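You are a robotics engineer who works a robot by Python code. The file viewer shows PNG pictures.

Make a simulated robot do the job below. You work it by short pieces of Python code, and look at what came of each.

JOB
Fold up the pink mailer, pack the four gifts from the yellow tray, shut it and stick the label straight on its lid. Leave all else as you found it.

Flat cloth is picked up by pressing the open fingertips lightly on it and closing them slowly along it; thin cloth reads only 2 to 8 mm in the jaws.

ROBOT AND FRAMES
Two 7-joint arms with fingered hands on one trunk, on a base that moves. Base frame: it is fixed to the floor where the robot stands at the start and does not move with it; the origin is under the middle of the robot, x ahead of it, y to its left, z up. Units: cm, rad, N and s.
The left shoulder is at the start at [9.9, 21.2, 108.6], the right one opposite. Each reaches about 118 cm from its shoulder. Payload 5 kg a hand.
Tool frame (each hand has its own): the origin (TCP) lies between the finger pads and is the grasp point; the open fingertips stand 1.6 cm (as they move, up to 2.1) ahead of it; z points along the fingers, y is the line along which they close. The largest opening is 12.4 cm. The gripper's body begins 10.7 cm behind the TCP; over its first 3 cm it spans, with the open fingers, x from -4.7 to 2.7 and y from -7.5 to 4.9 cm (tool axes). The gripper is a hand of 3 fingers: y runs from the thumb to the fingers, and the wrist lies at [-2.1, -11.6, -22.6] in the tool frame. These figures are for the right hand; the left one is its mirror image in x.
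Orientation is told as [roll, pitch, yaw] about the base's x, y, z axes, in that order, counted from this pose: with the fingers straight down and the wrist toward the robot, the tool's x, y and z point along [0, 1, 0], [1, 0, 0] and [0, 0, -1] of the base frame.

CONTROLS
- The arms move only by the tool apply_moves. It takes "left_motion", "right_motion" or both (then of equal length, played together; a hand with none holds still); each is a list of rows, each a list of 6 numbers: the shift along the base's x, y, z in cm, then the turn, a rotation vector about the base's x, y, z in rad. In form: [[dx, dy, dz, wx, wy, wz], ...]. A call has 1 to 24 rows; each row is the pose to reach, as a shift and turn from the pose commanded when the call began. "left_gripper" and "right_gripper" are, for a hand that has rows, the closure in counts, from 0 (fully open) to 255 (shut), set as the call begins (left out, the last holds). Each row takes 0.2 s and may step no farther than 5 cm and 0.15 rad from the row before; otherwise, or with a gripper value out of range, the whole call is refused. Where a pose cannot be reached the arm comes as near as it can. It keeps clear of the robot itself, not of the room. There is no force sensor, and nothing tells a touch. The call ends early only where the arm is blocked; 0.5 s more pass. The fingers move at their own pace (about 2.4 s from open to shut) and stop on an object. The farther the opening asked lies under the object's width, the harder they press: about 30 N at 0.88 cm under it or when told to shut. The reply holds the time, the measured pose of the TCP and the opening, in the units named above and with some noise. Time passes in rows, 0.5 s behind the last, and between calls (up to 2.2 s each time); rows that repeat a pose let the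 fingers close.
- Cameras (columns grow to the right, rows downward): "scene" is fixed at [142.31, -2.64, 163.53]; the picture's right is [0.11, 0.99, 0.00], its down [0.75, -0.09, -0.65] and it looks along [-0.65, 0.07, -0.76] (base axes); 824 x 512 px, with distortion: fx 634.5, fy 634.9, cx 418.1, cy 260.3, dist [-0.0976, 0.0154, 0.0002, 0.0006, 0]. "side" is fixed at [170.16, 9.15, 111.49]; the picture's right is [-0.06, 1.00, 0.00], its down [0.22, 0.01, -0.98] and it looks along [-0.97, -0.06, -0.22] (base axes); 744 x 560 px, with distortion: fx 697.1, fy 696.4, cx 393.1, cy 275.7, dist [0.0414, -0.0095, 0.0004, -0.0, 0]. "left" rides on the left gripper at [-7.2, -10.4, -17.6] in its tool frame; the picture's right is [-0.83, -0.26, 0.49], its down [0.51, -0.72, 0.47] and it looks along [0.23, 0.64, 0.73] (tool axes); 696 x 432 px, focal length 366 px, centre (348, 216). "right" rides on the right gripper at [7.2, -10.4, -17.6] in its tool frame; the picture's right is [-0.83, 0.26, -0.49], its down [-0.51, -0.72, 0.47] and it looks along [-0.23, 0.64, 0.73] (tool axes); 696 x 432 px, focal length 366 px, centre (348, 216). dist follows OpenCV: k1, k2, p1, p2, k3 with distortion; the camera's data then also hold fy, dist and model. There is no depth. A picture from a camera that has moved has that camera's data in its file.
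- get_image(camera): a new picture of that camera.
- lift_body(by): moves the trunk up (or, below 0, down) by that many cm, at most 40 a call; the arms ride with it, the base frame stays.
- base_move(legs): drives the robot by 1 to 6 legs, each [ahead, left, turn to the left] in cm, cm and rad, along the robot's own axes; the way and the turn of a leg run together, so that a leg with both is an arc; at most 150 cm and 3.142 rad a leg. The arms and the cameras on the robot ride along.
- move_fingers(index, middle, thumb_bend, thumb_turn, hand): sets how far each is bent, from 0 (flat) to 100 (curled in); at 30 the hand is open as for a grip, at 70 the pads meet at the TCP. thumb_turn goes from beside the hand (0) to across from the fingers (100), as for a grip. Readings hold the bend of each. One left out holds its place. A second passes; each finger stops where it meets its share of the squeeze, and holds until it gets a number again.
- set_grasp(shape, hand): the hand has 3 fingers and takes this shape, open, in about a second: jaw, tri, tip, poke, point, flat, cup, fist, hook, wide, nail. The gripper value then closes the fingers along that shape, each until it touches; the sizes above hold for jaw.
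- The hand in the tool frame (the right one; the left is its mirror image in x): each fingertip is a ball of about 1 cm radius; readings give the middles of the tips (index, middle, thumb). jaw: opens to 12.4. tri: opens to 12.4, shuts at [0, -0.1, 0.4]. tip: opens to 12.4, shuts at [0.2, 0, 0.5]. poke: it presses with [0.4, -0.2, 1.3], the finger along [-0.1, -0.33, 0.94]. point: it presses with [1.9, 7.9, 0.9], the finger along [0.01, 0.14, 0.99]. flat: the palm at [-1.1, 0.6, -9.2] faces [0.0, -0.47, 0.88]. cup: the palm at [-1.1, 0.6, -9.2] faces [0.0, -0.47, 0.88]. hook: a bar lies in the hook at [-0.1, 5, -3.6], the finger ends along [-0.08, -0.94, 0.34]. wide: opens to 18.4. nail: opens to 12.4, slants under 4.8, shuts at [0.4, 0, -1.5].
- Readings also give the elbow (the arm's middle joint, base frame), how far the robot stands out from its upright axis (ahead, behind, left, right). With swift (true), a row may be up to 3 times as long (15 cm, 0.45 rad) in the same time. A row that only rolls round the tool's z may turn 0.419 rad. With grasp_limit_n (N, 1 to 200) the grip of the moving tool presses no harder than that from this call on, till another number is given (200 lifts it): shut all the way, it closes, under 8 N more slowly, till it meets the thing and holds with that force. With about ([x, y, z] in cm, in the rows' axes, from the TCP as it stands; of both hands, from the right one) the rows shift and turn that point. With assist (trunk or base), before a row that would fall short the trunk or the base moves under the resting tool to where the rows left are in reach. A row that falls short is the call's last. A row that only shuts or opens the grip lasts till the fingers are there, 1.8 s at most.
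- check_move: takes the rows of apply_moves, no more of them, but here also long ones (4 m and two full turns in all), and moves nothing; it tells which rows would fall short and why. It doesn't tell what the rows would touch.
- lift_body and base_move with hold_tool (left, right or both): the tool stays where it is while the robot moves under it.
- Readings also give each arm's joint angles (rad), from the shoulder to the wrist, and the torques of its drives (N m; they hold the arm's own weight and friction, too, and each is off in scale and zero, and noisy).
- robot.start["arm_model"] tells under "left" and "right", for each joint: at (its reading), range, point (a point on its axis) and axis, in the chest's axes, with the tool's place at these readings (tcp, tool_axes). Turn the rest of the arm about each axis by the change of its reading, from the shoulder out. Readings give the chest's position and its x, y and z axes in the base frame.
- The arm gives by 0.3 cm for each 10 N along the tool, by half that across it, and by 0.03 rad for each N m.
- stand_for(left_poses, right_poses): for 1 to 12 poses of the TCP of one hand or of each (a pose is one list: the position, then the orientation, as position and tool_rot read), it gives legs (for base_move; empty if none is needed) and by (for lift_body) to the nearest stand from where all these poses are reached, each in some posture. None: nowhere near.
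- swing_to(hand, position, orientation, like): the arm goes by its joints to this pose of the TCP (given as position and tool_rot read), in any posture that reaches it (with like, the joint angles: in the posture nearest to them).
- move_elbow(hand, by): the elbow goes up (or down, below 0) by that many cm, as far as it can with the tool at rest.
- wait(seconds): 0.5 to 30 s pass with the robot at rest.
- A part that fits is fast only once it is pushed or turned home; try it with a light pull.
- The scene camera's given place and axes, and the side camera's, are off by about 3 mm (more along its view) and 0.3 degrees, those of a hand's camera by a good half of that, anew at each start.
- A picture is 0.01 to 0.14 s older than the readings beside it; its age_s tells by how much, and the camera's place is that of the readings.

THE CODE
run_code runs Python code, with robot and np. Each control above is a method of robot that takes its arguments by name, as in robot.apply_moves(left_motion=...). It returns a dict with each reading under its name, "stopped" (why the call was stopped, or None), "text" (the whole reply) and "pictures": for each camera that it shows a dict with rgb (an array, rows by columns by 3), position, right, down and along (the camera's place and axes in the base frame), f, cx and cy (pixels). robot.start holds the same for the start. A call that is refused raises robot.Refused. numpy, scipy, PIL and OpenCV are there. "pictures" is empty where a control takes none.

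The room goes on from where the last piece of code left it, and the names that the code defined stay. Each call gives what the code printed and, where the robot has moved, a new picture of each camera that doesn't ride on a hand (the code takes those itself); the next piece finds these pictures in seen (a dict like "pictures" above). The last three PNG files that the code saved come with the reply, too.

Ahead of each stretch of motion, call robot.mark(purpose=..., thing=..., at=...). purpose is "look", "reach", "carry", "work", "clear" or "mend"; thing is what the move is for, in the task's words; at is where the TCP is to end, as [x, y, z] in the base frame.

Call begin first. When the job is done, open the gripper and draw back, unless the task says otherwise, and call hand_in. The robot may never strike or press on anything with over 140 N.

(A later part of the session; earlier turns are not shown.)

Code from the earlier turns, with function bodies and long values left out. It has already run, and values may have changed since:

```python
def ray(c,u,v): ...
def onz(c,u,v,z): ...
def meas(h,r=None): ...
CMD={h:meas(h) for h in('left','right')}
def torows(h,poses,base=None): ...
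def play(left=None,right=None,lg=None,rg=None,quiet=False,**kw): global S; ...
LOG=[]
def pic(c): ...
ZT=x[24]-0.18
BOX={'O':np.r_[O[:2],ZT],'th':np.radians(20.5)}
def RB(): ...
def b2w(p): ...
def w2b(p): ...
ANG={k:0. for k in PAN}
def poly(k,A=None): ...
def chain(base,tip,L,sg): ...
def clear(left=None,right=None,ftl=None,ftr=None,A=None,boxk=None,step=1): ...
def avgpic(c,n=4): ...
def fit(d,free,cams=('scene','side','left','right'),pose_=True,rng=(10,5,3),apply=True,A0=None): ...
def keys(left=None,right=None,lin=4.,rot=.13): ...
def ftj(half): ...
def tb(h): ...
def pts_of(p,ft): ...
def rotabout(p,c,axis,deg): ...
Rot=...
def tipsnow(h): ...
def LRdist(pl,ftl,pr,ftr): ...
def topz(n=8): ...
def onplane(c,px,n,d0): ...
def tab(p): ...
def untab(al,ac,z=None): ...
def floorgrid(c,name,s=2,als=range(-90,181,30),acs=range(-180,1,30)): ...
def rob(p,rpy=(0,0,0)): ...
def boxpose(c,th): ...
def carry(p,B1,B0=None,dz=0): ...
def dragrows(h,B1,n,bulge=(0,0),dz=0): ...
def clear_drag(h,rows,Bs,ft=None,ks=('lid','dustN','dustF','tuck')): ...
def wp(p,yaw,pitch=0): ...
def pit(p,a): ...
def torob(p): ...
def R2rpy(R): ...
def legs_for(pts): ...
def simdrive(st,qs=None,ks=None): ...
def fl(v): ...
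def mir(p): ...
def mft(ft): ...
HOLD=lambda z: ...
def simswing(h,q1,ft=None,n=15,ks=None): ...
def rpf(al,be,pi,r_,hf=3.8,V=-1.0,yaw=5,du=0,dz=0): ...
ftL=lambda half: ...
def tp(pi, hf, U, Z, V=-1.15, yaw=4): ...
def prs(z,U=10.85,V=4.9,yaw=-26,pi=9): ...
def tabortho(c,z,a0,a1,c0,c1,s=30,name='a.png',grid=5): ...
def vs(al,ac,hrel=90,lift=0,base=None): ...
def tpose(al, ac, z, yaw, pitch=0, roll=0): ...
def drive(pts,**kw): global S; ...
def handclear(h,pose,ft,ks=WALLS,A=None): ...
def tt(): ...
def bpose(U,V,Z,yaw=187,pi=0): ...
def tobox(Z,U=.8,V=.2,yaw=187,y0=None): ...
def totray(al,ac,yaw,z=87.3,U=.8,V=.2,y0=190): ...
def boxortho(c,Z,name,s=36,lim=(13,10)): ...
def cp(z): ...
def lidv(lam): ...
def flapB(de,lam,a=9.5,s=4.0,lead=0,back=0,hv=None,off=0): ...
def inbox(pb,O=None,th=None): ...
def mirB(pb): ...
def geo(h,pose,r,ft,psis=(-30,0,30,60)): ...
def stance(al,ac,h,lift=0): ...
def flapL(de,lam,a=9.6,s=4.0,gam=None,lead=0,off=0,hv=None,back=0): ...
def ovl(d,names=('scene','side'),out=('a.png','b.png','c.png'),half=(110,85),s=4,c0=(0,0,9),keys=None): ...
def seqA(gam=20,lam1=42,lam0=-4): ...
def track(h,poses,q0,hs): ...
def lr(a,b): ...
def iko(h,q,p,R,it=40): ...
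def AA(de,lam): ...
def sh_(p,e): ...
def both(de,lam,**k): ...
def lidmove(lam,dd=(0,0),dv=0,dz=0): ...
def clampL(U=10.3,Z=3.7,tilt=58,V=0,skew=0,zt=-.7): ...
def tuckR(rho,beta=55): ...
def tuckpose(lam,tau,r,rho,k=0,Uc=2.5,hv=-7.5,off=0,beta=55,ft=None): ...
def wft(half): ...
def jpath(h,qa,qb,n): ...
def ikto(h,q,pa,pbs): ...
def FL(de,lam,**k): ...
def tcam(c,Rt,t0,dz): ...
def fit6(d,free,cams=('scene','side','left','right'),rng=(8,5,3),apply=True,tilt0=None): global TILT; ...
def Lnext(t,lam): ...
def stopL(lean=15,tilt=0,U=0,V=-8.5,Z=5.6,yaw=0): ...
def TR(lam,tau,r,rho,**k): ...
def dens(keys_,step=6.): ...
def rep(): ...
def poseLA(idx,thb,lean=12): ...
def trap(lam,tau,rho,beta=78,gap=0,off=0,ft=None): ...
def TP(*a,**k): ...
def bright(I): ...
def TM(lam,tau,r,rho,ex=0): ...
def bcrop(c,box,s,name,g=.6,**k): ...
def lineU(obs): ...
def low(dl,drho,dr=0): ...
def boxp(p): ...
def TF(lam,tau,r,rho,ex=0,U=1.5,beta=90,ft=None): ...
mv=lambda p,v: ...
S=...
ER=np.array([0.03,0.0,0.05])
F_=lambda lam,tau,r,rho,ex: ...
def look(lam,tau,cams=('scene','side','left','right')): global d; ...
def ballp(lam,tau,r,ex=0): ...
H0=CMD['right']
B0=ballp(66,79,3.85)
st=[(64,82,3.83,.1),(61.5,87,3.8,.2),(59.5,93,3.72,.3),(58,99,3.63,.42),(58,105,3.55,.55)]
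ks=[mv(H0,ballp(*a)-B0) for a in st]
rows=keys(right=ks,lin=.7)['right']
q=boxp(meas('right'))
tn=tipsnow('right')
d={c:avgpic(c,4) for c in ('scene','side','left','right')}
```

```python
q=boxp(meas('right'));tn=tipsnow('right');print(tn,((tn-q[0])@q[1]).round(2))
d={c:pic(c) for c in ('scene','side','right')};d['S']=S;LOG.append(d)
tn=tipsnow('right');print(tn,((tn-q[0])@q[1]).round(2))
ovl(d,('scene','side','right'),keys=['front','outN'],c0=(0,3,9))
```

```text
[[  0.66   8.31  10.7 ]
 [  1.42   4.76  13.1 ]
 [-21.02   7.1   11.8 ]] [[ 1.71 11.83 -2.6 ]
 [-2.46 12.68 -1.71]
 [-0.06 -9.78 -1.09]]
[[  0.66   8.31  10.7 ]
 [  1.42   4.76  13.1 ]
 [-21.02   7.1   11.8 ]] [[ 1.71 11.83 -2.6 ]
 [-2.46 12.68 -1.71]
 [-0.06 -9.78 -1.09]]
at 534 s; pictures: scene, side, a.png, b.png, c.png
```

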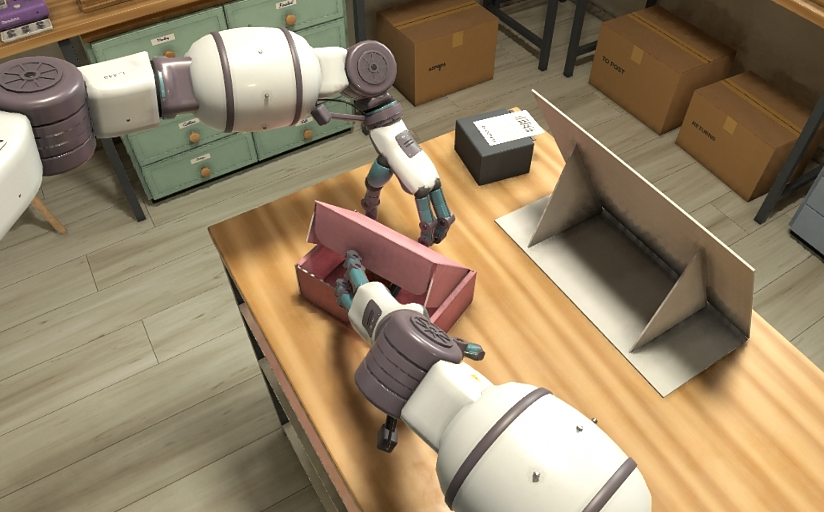

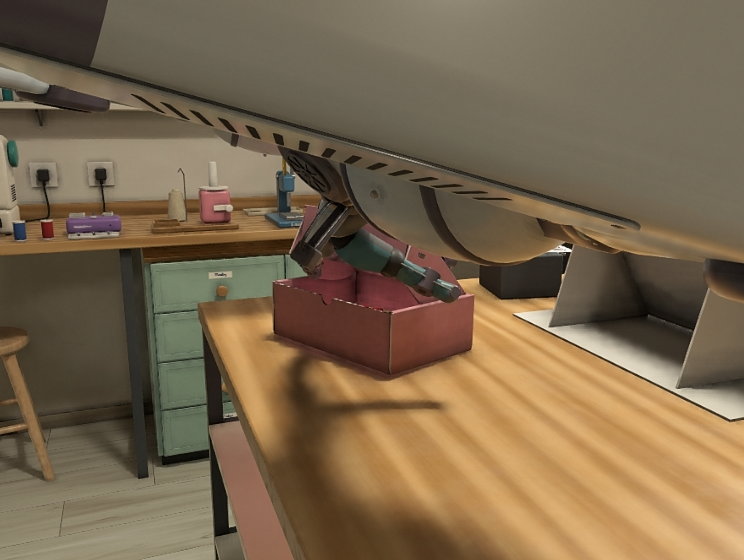

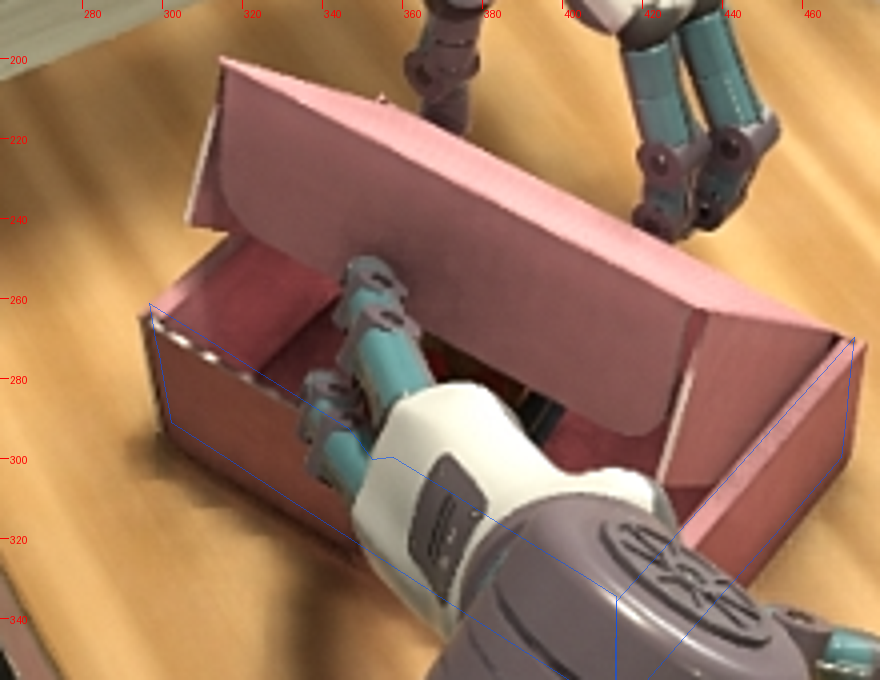

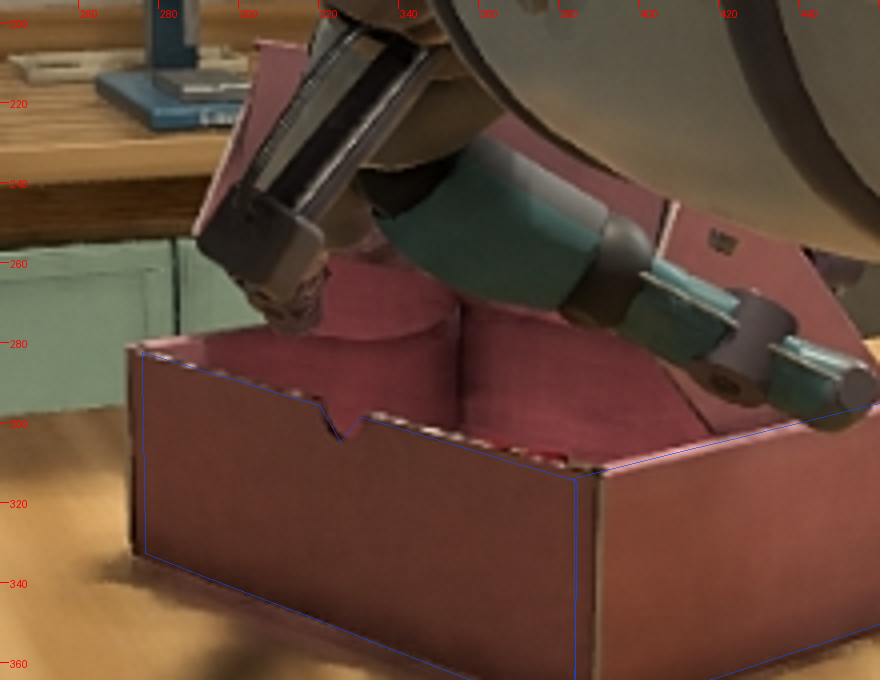

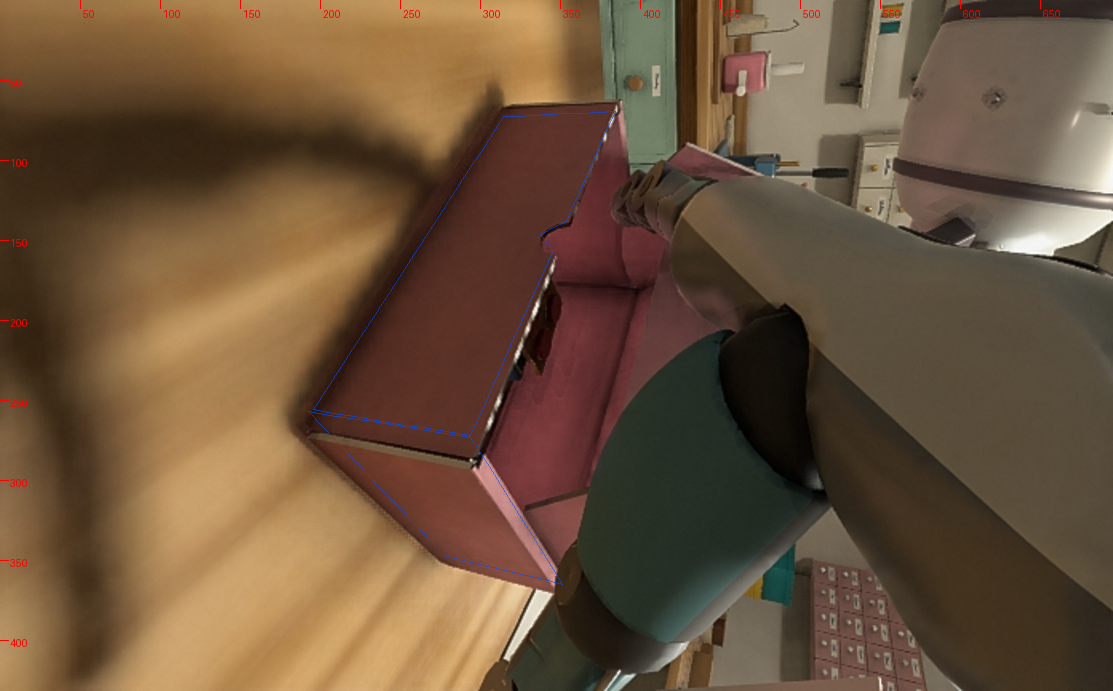

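```python
ANG.update(lid=41,tuck=127,back=92,front=90)
BOX['O']=BOX['O']+RB()@np.array([-.5,0,0])
dd=fit6(d,['lid','tuck','front'],cams=('scene','side','right'),rng=(9,6,4,2.5),tilt0=(2,0,.2))
ovl(dd,('scene','side','right'),keys=['lid','tuck','front','outN','dustN','dustF'],c0=(0,3,9))
pm=meas('right');ballw=pm[0]+pm[1]@np.array([-2.46,12.68,-1.71]);print(w2b(ballw),poly('lid')[[0,2]].round(2),poly('tuck')[4].round(2),poly('front')[2].round(2),tb('left'))
```

```text
fit6 n 893 med 0.51 shift [-0.24  0.3 ] dth 1.76 rotU 1.2 rotV 0.4 dz 0.16 {'lid': 41.5, 'tuck': 122.6, 'front': 94.3}
[ 2.29  4.39 13.1 ] [[-10.55  -7.14   7.5 ]
 [ 10.55   2.81  17.97]] [ 8.1   4.38 11.43] [11.35  6.85  7.38] [[ -0.84  -8.44   5.79]
 [ -0.79 -10.78   5.38]
 [  9.87  -9.04   6.23]]
at 534 s; pictures: a.png, b.png, c.png
```

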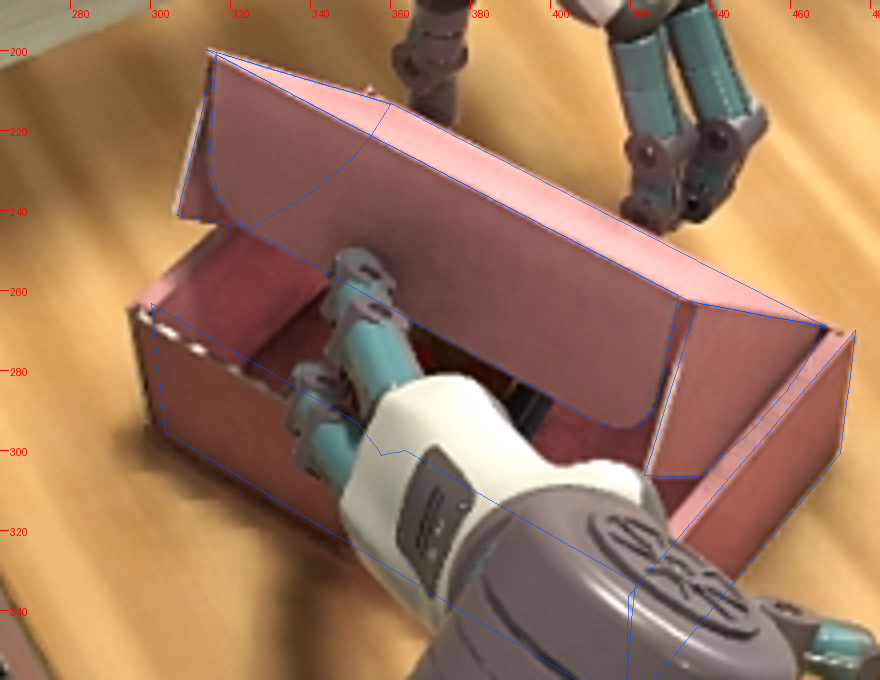

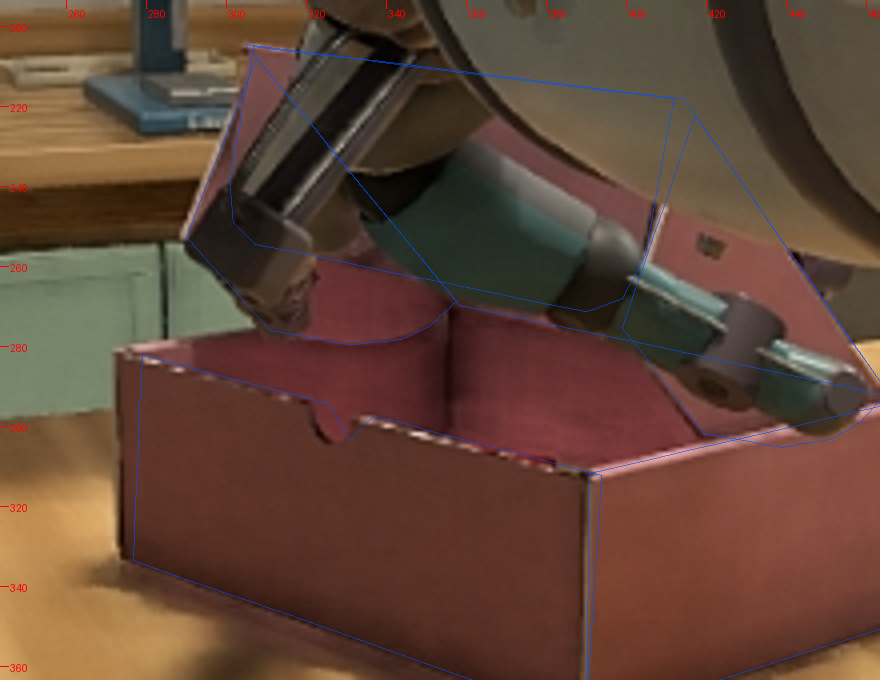

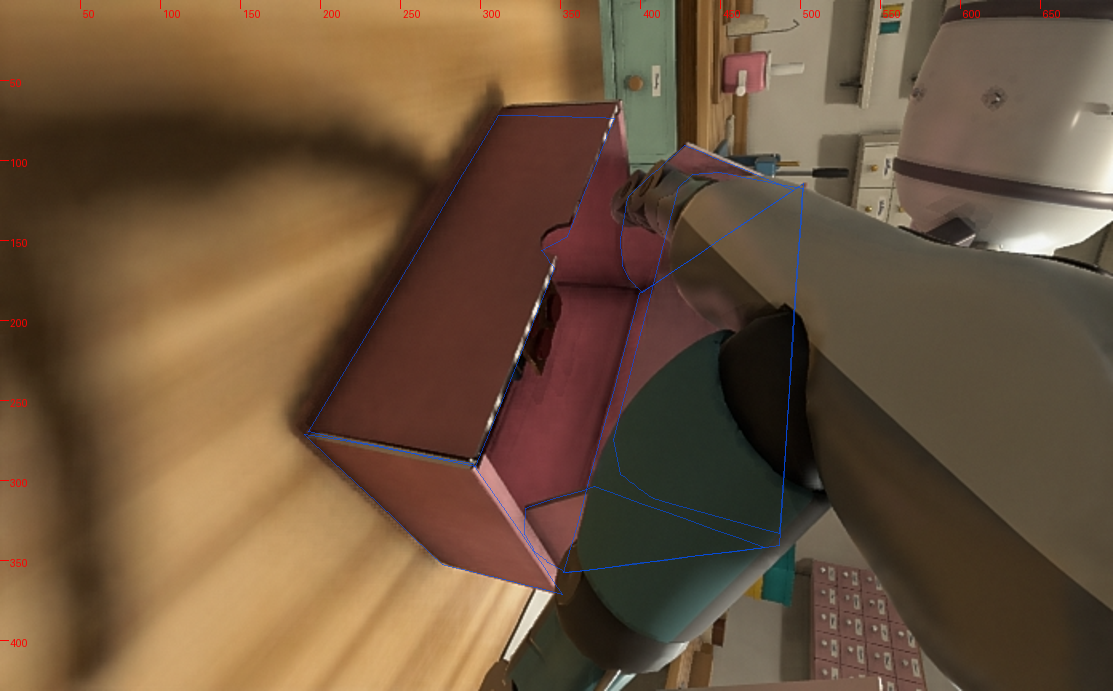

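```python
def tri2(obs):
    A=np.zeros((3,3));b=np.zeros(3);rs=[]
    for c,u,v in obs:
        o,r=ray(d[c],u,v);r=r/np.linalg.norm(r);w=1 if c in('scene','side') else 2.5;M=(np.eye(3)-np.outer(r,r))*w;A+=M;b+=M@o;rs.append((o,r))
    x=np.linalg.solve(A,b);return w2b(x).round(2),[round(float(np.linalg.norm(np.cross(x-o,r))),2) for o,r in rs]
print(tri2([('side',272.3,280.7),('scene',291.3,264),('right',387.3,63.5)]))
print(tri2([('side',390.3,311.5),('right',295.5,288.5)]))
print('crease far',tri2([('scene',311.5,199.7),('side',305.5,204.5)]))
for c,u,v in [('scene',297,267),('scene',309,274)]: print(w2b(onz(d[c],u,v,ZT+7.7)).round(2))
bcrop(d['side'],(262,270,402,325),8,'a.png',g=.7,grid=10);bcrop(d['scene'],(283,235,383,305),10,'b.png',g=.8,grid=10)
```

```text
(array([12.17,  7.35,  7.84]), [0.07, 0.39, 0.13])
(array([-11.48,   7.46,   8.05]), [0.01, 0.0])
crease far (array([10.92,  2.4 , 18.09]), [0.22, 0.22])
[11.27  7.59  7.7 ]
[8.83 7.58 7.7 ]
at 534 s; pictures: a.png, b.png
```

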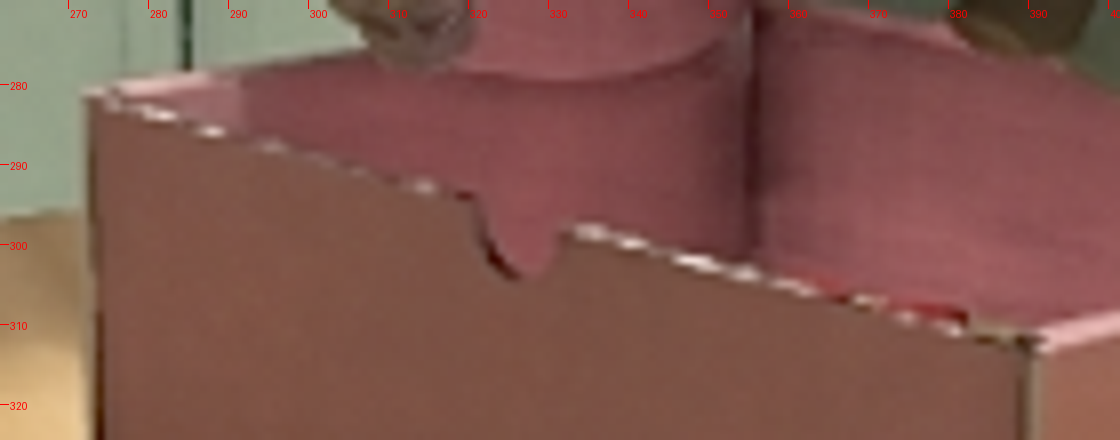

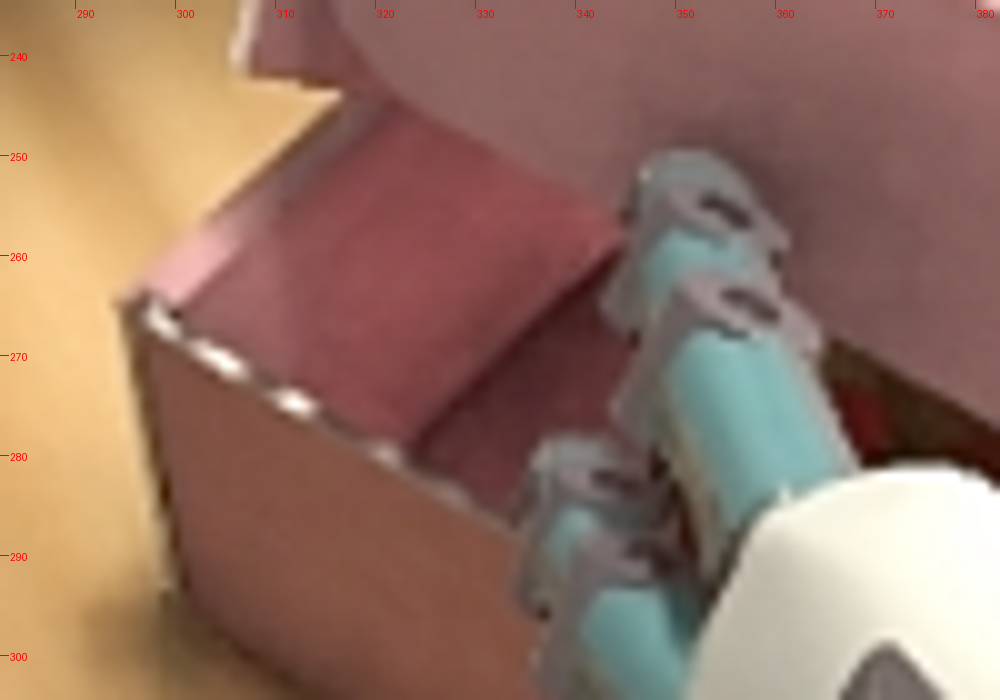

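```python
H0=CMD['right'];Bc=np.array([2.29,4.39,13.1]);hg=np.array([2.29,-7.4,7.55])
def arcp(Z,rad): return np.array([2.29,hg[1]+np.sqrt(rad**2-(Z-hg[2])**2),Z])
A_=[arcp(12.3,13.1),arcp(11.2,13.2),arcp(10.1,13.3),arcp(9.0,13.35),arcp(8.2,13.4),arcp(7.9,13.4)]
ks=[mv(H0,a-Bc) for a in A_]
for dr,pv in[(6,(2.29,6.05,8.0)),(12,(2.29,6.12,8.15)),(18,(2.29,6.2,8.3)),(24,(2.29,6.25,8.4))]:
    ks.append(mv(rotabout(H0,Bc,(1,0,0),dr),np.array(pv)-Bc))
for p in ks:
    q=boxp(p);print(round(np.degrees(np.arctan2(q[1][1,0],q[1][2,0]))),[(q[0]+q[1]@np.array(f)).round(1).tolist() for f in ([1.55,11.95,-2.97],[-2.46,12.68,-1.71],[-.3,12.9,-2.1])])
rows=keys(right=ks,lin=3,rot=.12)['right'];print(len(rows))
robot.mark(purpose='work',thing='tuck flap of the pink mailer',at=rows[-1][0].tolist())
play(right=rows)
d={c:pic(c) for c in ('scene','side','right')};d['S']=S;LOG.append(d)
q=boxp(meas('right'));tn=tipsnow('right');print(S['right_fingertips'],tn,((tn-q[0])@q[1]).round(2))
bcrop(d['side'],(255,220,475,385),4.5,'a.png',g=.7);bcrop(d['scene'],(270,195,490,365),4.5,'b.png',g=.8);bcrop(d['right'],(150,20,550,400),2.4,'c.png',g=.6,grid=50)
```

```text
137 [[1.7, 8.3, 10.0], [2.2, 4.5, 12.1], [2.5, 6.3, 10.8]]
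137 [[1.7, 8.7, 8.9], [2.2, 5.0, 11.0], [2.5, 6.7, 9.7]]
137 [[1.7, 9.1, 7.8], [2.2, 5.4, 9.9], [2.5, 7.1, 8.6]]
137 [[1.7, 9.3, 6.7], [2.2, 5.6, 8.8], [2.5, 7.3, 7.5]]
137 [[1.7, 9.4, 5.9], [2.2, 5.7, 8.0], [2.5, 7.4, 6.7]]
137 [[1.7, 9.4, 5.6], [2.2, 5.7, 7.7], [2.5, 7.5, 6.4]]
131 [[1.7, 9.7, 6.1], [2.2, 5.8, 7.8], [2.5, 7.7, 6.6]]
125 [[1.7, 10.0, 6.7], [2.2, 5.9, 7.9], [2.5, 7.9, 6.9]]
119 [[1.7, 10.2, 7.2], [2.2, 6.0, 8.0], [2.5, 8.1, 7.3]]
113 [[1.7, 10.3, 7.7], [2.2, 6.1, 8.1], [2.5, 8.2, 7.6]]
10
right [93.23  2.48 88.6 ] [-0.4   0.08 -2.38] err [ 0.02  0.   -0.14] 0.002 w 20.18 [0.0, 2.0, 3.0, 99.0] elb [143.84, 25.26, 112.52]
[[1.55, 11.95, -2.97], [-2.4, 12.83, -2.17], [-0.22, -9.66, -0.99]] [[  1.56  10.44   7.7 ]
 [  2.26   6.37   8.4 ]
 [-20.02   9.47   8.4 ]] [[ 1.62 11.77 -3.06]
 [-2.38 12.7  -2.21]
 [-0.32 -9.67 -1.06]]
at 536 s; pictures: scene, side, a.png, b.png, c.png
```

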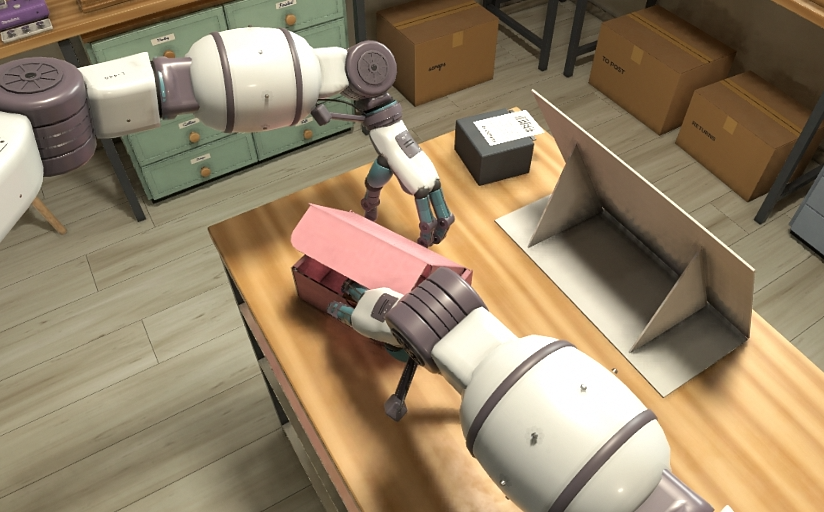

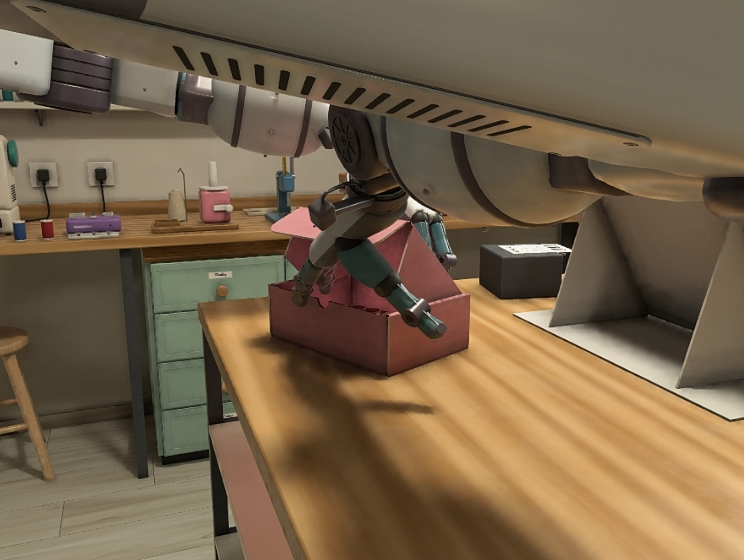

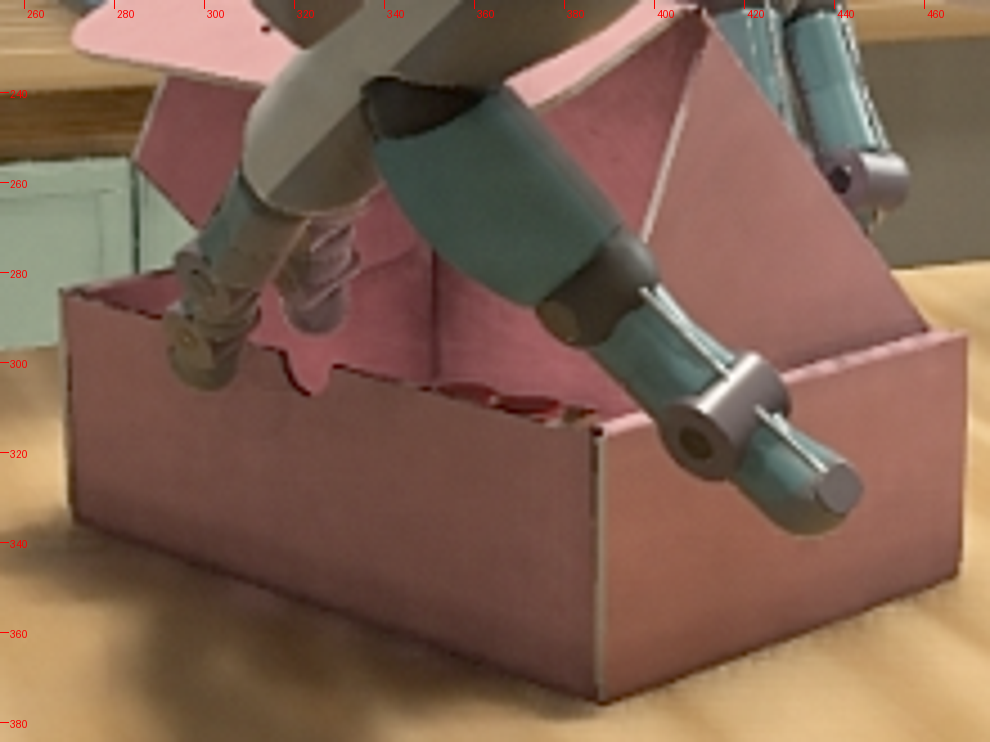

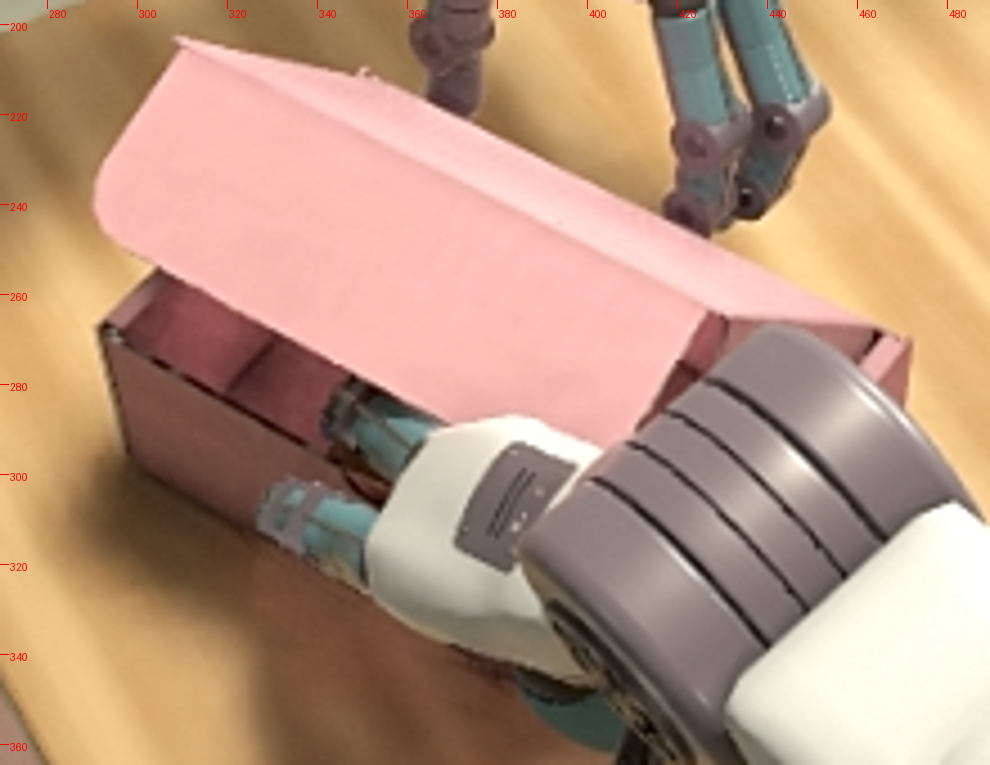

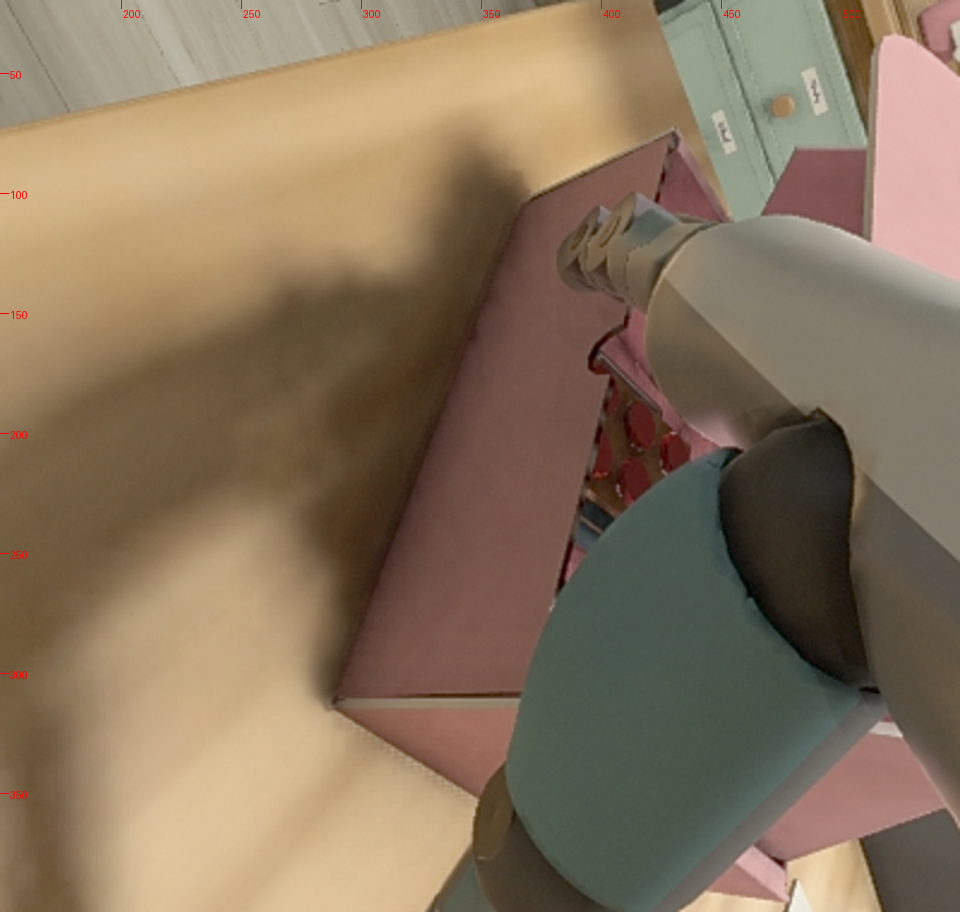

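```python
d={c:avgpic(c,4) for c in ('scene','side','right','left')};d['S']=S;LOG.append(d)
ANG.update(lid=44,tuck=70,back=91,front=90);TILT=np.zeros(3)
BOX['th']+=np.radians(2)
fit(d,['lid','tuck','back','front'],('scene','side','right'),rng=(10,6,4,2.5))
fit(d,['lid','tuck','back','front'],('scene','side','right','left'),rng=(4,2.5));rep()
print(tipsnow('left'),tipsnow('right'),tab(BOX['O']),np.degrees(BOX['th'])+90-24.7)
ovl(d,('scene','side','left'),keys=['lid','tuck','front','outN','outF','dustN','dustF'],c0=(0,3,9))
```

```text
fit n 473 med 0.49 shift [ 0.47 -0.02] dth -0.97 {'lid': (np.float64(40.7), np.float64(0.5)), 'tuck': (np.float64(67.6), np.float64(0.5)), 'back': (np.float64(93.1), np.float64(0.4)), 'front': (np.float64(91.2), np.float64(0.5))}
fit n 672 med 0.57 shift [-0.   -0.09] dth 0.25 {'lid': (np.float64(41.8), np.float64(0.3)), 'tuck': (np.float64(66.0), np.float64(0.4)), 'back': (np.float64(92.6), np.float64(0.3)), 'front': (np.float64(90.3), np.float64(0.4))}
lam 44.4 tau 66.0 index [ 1.49 10.39  7.63] r 10.43 h -6.98 crease [ 3.05 17.81] tip [ 9.33 15.48] front top [7.37 7.4 ] left [-8.04 -8.93] [1.55, 11.95, -2.97]
[[ -1.63  -7.85   5.8 ]
 [ -1.53 -10.26   5.3 ]
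 [  9.15  -8.73   6.2 ]] [[  1.32  10.51   7.7 ]
 [  1.93   6.42   8.4 ]
 [-20.28  10.02   8.4 ]] [29.74 19.95] -65.37264446084792
at 536 s; pictures: scene, side, a.png, b.png, c.png
```

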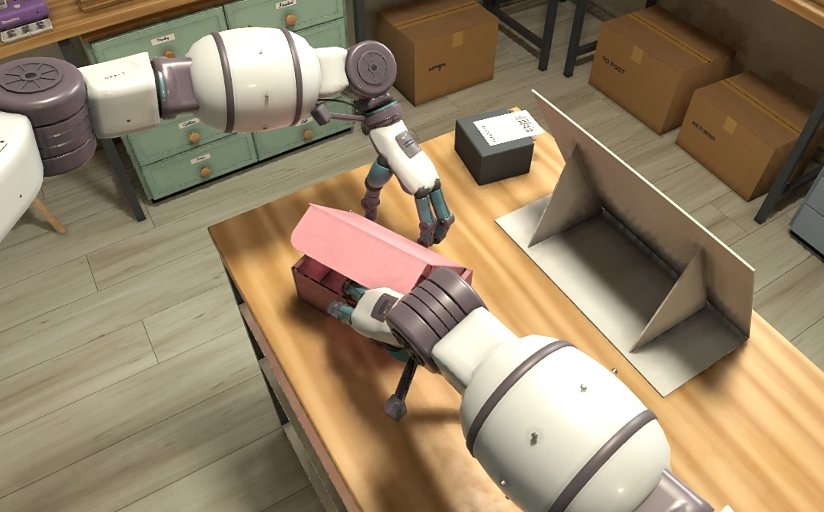

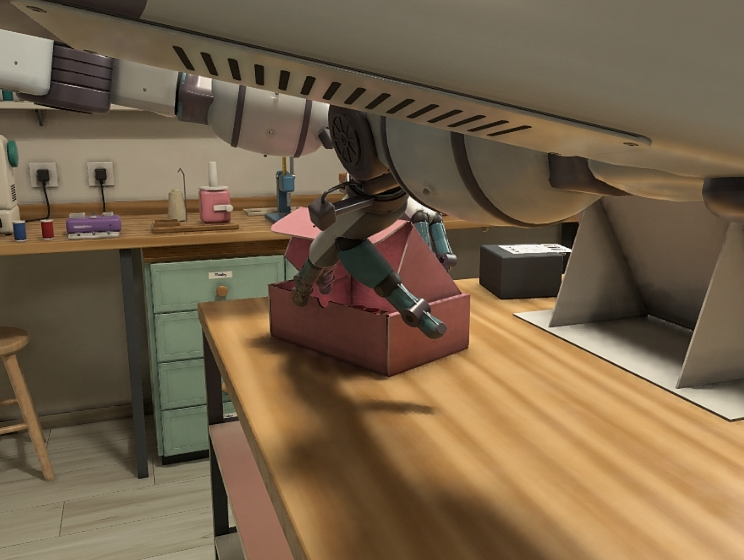

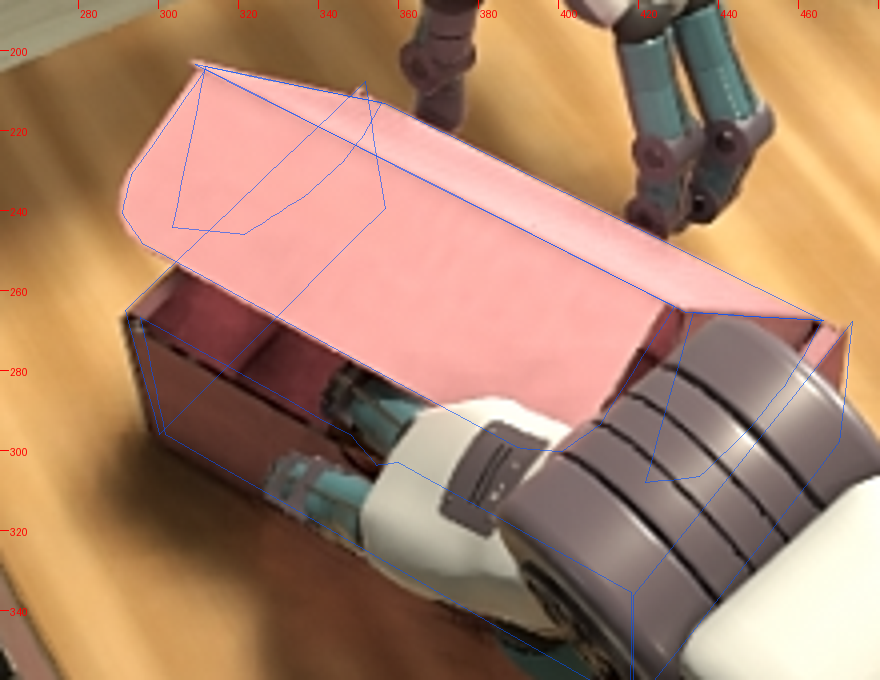

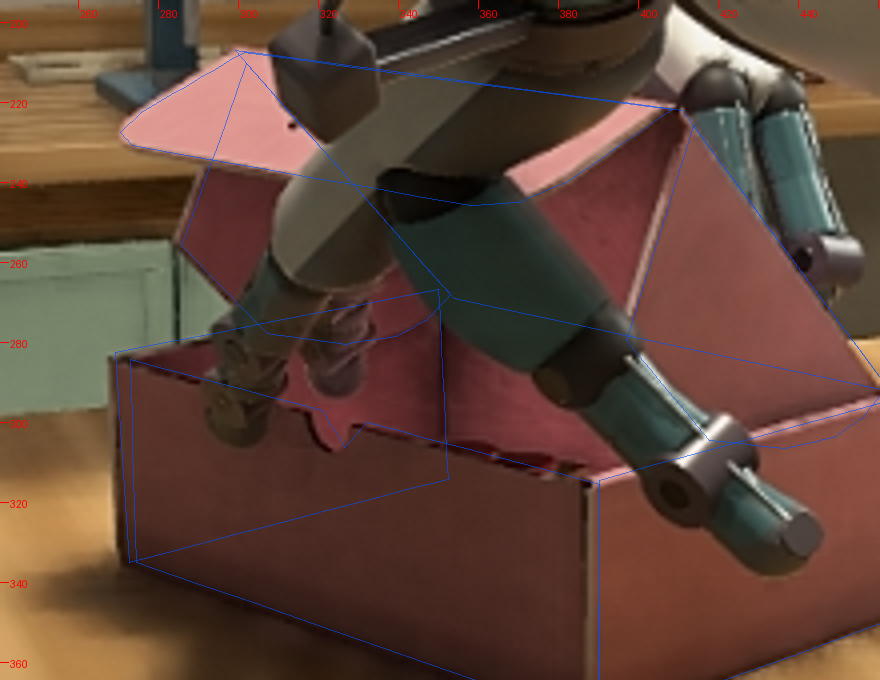

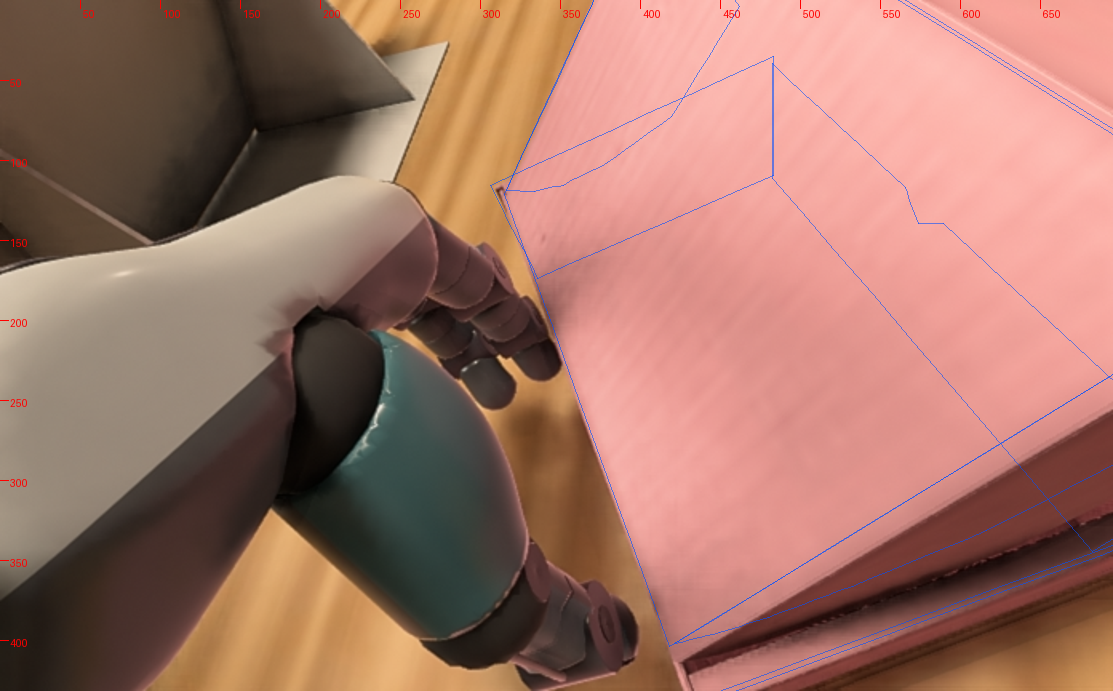

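```python
from scipy.optimize import brentq
HV=float(poly('lid')[0][1]);HV=-7.15;hh=4.1;GP=130;ftp=np.array(ftj(hh));UT=2.0
def pR(phi):
    f=np.radians(phi);y=np.array([0,-np.cos(f),np.sin(f)]);z=np.array([0,-np.sin(f),-np.cos(f)]);return np.c_[np.cross(y,z),y,z]
def pinchb(lam,tau,r,gap=0.,ex=0.,phi=None,info=False):
    e,n=lidv(lam);t,m=lidv(lam+tau);hg=np.array([UT,HV,7.5]);T=hg+14.4*e+r*t-(1.15-ex)*m
    Fp=lambda ph:T+pR(ph)@(ftp[0]-ftp[2])
    if phi is None: phi=brentq(lambda ph:-(Fp(ph)-hg)@n-.98-gap,-40,60)
    if info:
        ct=chain((.8,-4.3,-12.8),ftp[2],(6,4.4,3),-1);dv=pR(phi)@(ct[3]-ct[2]);dv/=np.linalg.norm(dv)
        cf=chain((1.4,3.8,-10),ftp[0],(5.7,3.1,2.1),1);df=pR(phi)@(cf[3]-cf[2]);df/=np.linalg.norm(df)
        print((lam,tau),'phi %.1f'%phi,'T',T[1:].round(2),'F',Fp(phi)[1:].round(2),'s %.1f'%((Fp(phi)-hg)@e),'thumb pad angle %.0f'%np.degrees(np.arcsin(np.cross(m,dv)[0])),'finger %.0f'%-np.degrees(np.arcsin(np.cross(n,df)[0])),'tip',(hg+14.4*e+6.7*t)[1:].round(2))
    return T-pR(phi)@ftp[2],pR(phi)
PP=lambda *a,**k:sh_(inbox(pinchb(*a,**k)),ER)
seq=[(44.4,66,4.1,.9,-.4),(48,68,4.1,.7,0),(53,72,4.1,.5,.05),(57,79,4.05,.4,.15),(58,88,4,.3,.25),(58,98,3.9,.15,.38),(58.5,108,3.8,0,.5)]
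for a in seq+[(69,108,3.8,-.3,.5)]: pinchb(*a,info=True)
hov=mv(PP(*seq[0]),(0,.5,2.2))
c0=CMD['right'];tipb=(1.9,6.4,8.4)
k1=mv(c0,(0,1.0,.5));k2=mv(c0,(0,4.5,1.2));k3=mv(rotabout(c0,w2b(c0[0]),(0,0,1),-15),(1,8,6))
k4=(b2w(np.array([-1.5,15.5,20])),RB()@Rot.from_euler('z',45,degrees=True).as_matrix()@pR(8));k5=(b2w(np.array([1.3,8.5,22.5])),RB()@Rot.from_euler('z',15,degrees=True).as_matrix()@pR(0))
rows=keys(right=[k1,k2,k3,k4,k5,hov],lin=4,rot=.145)['right'];print(len(rows))
for p in rows:
    q=boxp(p);print(q[0].round(1),[(q[0]+q[1]@np.array(f)).round(1).tolist() for f in S['right_fingertips']])
clear(right=rows[:6],boxk=['front','outF','outN','tuck','lid','dustN'])
clear(right=rows[5:],ftr=ftj(7.2),boxk=['front','outF','outN','tuck','lid','dustN'])
clear(right=rows[5:],boxk=['front','outF','outN','tuck','lid','dustN'])
allp=rows+[PP(*a) for a in seq]+[PP(69,108,3.8,-.3,.5),mv(PP(69,108,3.8,-.3,.5),(0,2,-3.3))]
print(robot.check_move(right_motion=torows('right',allp[::2][:23]+allp[-1:]))['text'][:300])
clear(right=allp[len(rows):],ftr=ftp)
```

```text
(44.4, 66) phi -7.2 T [ 7.31 17.81] F [-0.81 16.66] s 11.0 thumb pad angle 12 finger 16 tip [ 9.2  15.45]
(48, 68) phi -3.1 T [ 7.74 16.37] F [-0.44 15.8 ] s 10.5 thumb pad angle 14 finger 16 tip [ 9.57 14.2 ]
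(53, 72) phi 1.8 T [ 8.34 14.72] F [ 0.14 14.85] s 10.2 thumb pad angle 18 finger 16 tip [ 9.84 12.32]
(57, 79) phi 6.9 T [ 8.46 13.12] F [ 0.3  13.99] s 9.8 thumb pad angle 24 finger 17 tip [ 9.58 10.52]
(58, 88) phi 8.6 T [ 8.04 12.32] F [-0.08 13.43] s 9.1 thumb pad angle 32 finger 18 tip [8.81 9.58]
(58, 98) phi 7.3 T [ 7.35 11.88] F [-0.8 12.8] s 8.2 thumb pad angle 43 finger 16 tip [7.79 9.01]
(58.5, 108) phi 5.1 T [ 6.65 11.48] F [-1.53 12.09] s 7.2 thumb pad angle 56 finger 14 tip [6.69 8.51]
(69, 108) phi 13.1 T [7.14 8.9 ] F [-0.87 10.64] s 7.0 thumb pad angle 58 finger 11 tip [6.64 5.97]
16
[-10.8  10.    7.1] [[1.5, 11.4, 8.2], [2.1, 7.4, 9.0], [-20.3, 11.1, 9.0]]
[-10.8  13.5   7.8] [[1.5, 14.9, 8.9], [2.1, 10.9, 9.7], [-20.3, 14.6, 9.7]]
[-10.3  15.2  10.2] [[2.1, 15.0, 11.3], [2.1, 11.0, 12.1], [-19.5, 17.6, 12.1]]
[-9.8 17.  12.6] [[2.5, 15.2, 13.7], [2.0, 11.1, 14.5], [-18.6, 20.5, 14.5]]
[-8.1 16.7 14.1] [[3.8, 13.8, 16.1], [2.9, 9.8, 16.6], [-16.8, 20.8, 15.4]]
[-6.5 16.4 15.6] [[5.0, 12.5, 18.4], [3.7, 8.5, 18.6], [-14.9, 21.2, 16.4]]
[-4.8 16.1 17.1] [[6.0, 11.1, 20.6], [4.5, 7.3, 20.5], [-12.8, 21.6, 17.4]]
[-3.2 15.8 18.5] [[6.9, 9.8, 22.6], [5.1, 6.1, 22.3], [-10.7, 21.9, 18.5]]
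[-1.5 15.5 20. ] [[7.7, 8.5, 24.6], [5.6, 5.0, 23.9], [-8.5, 22.2, 19.6]]
[-0.8 13.8 20.6] [[7.5, 5.5, 24.8], [4.9, 2.3, 24.1], [-6.9, 21.3, 20.6]]
[-0.1 12.  21.2] [[7.1, 2.6, 25.1], [4.1, -0.2, 24.3], [-5.1, 20.3, 21.6]]
[ 0.6 10.2 21.9] [[6.5, -0.1, 25.3], [3.2, -2.5, 24.5], [-3.3, 19.1, 22.5]]
[ 1.3  8.5 22.5] [[5.9, -2.6, 25.5], [2.3, -4.5, 24.7], [-1.4, 17.8, 23.5]]
[ 1.5  6.9 21.6] [[5.2, -4.7, 24.1], [1.4, -6.3, 23.2], [-0.4, 16.3, 23.0]]
[ 1.8  5.2 20.7] [[4.4, -6.7, 22.7], [0.5, -7.9, 21.8], [0.7, 14.7, 22.5]]
[ 2.   3.6 19.8] [[3.6, -8.6, 21.3], [-0.4, -9.4, 20.4], [1.8, 13.1, 22.0]]
right q [ 1.83  0.55 -1.4   2.23  0.93 -1.23  0.45] elbow [141.03  24.63 113.24]
{'r:table': (7.2, 'index', 0), 'r:front': (0.6, 'middle', 0), 'r:tuck': (0.3, 'middle', 4), 'r:lid': (4.5, 'middle', 5), 'r:dustN': (7.6, 'palm', 0), 'L-R': (14.5, 'index', 'middle', 0)}
right q [ 1.89  0.16 -1.31  1.72  0.91 -1.71  1.29] elbow [124.13  16.7  115.05]
{'r:tuck': (1.1, 'middle', 0), 'r:lid': (2.8, 'middle', 6), 'L-R': (4.2, 'palm', 'middle', 10)}
right q [ 1.89  0.16 -1.31  1.72  0.91 -1.71  1.29] elbow [124.13  16.7  115.05]
{'r:tuck': (1.7, 'middle', 0), 'r:lid': (4.0, 'middle', 1), 'L-R': (0.6, 'palm', 'index', 10)}
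every row is in reach
right fingertips at the last pose, as now bent (base frame): [[72.8, 1.2, 94.5], [74.6, 4.9, 93.9], [89.6, -10.7, 87.7]]
right q [ 1.71  0.22 -1.53  1.9   0.35 -1.6   1.49] elbow [127.99  16.55 105.92]
{'r:table': (4.6, 'thumb', 8), 'L-R': (4.1, 'palm', 'middle', 6)}
at 536 s; pictures: scene, side
```

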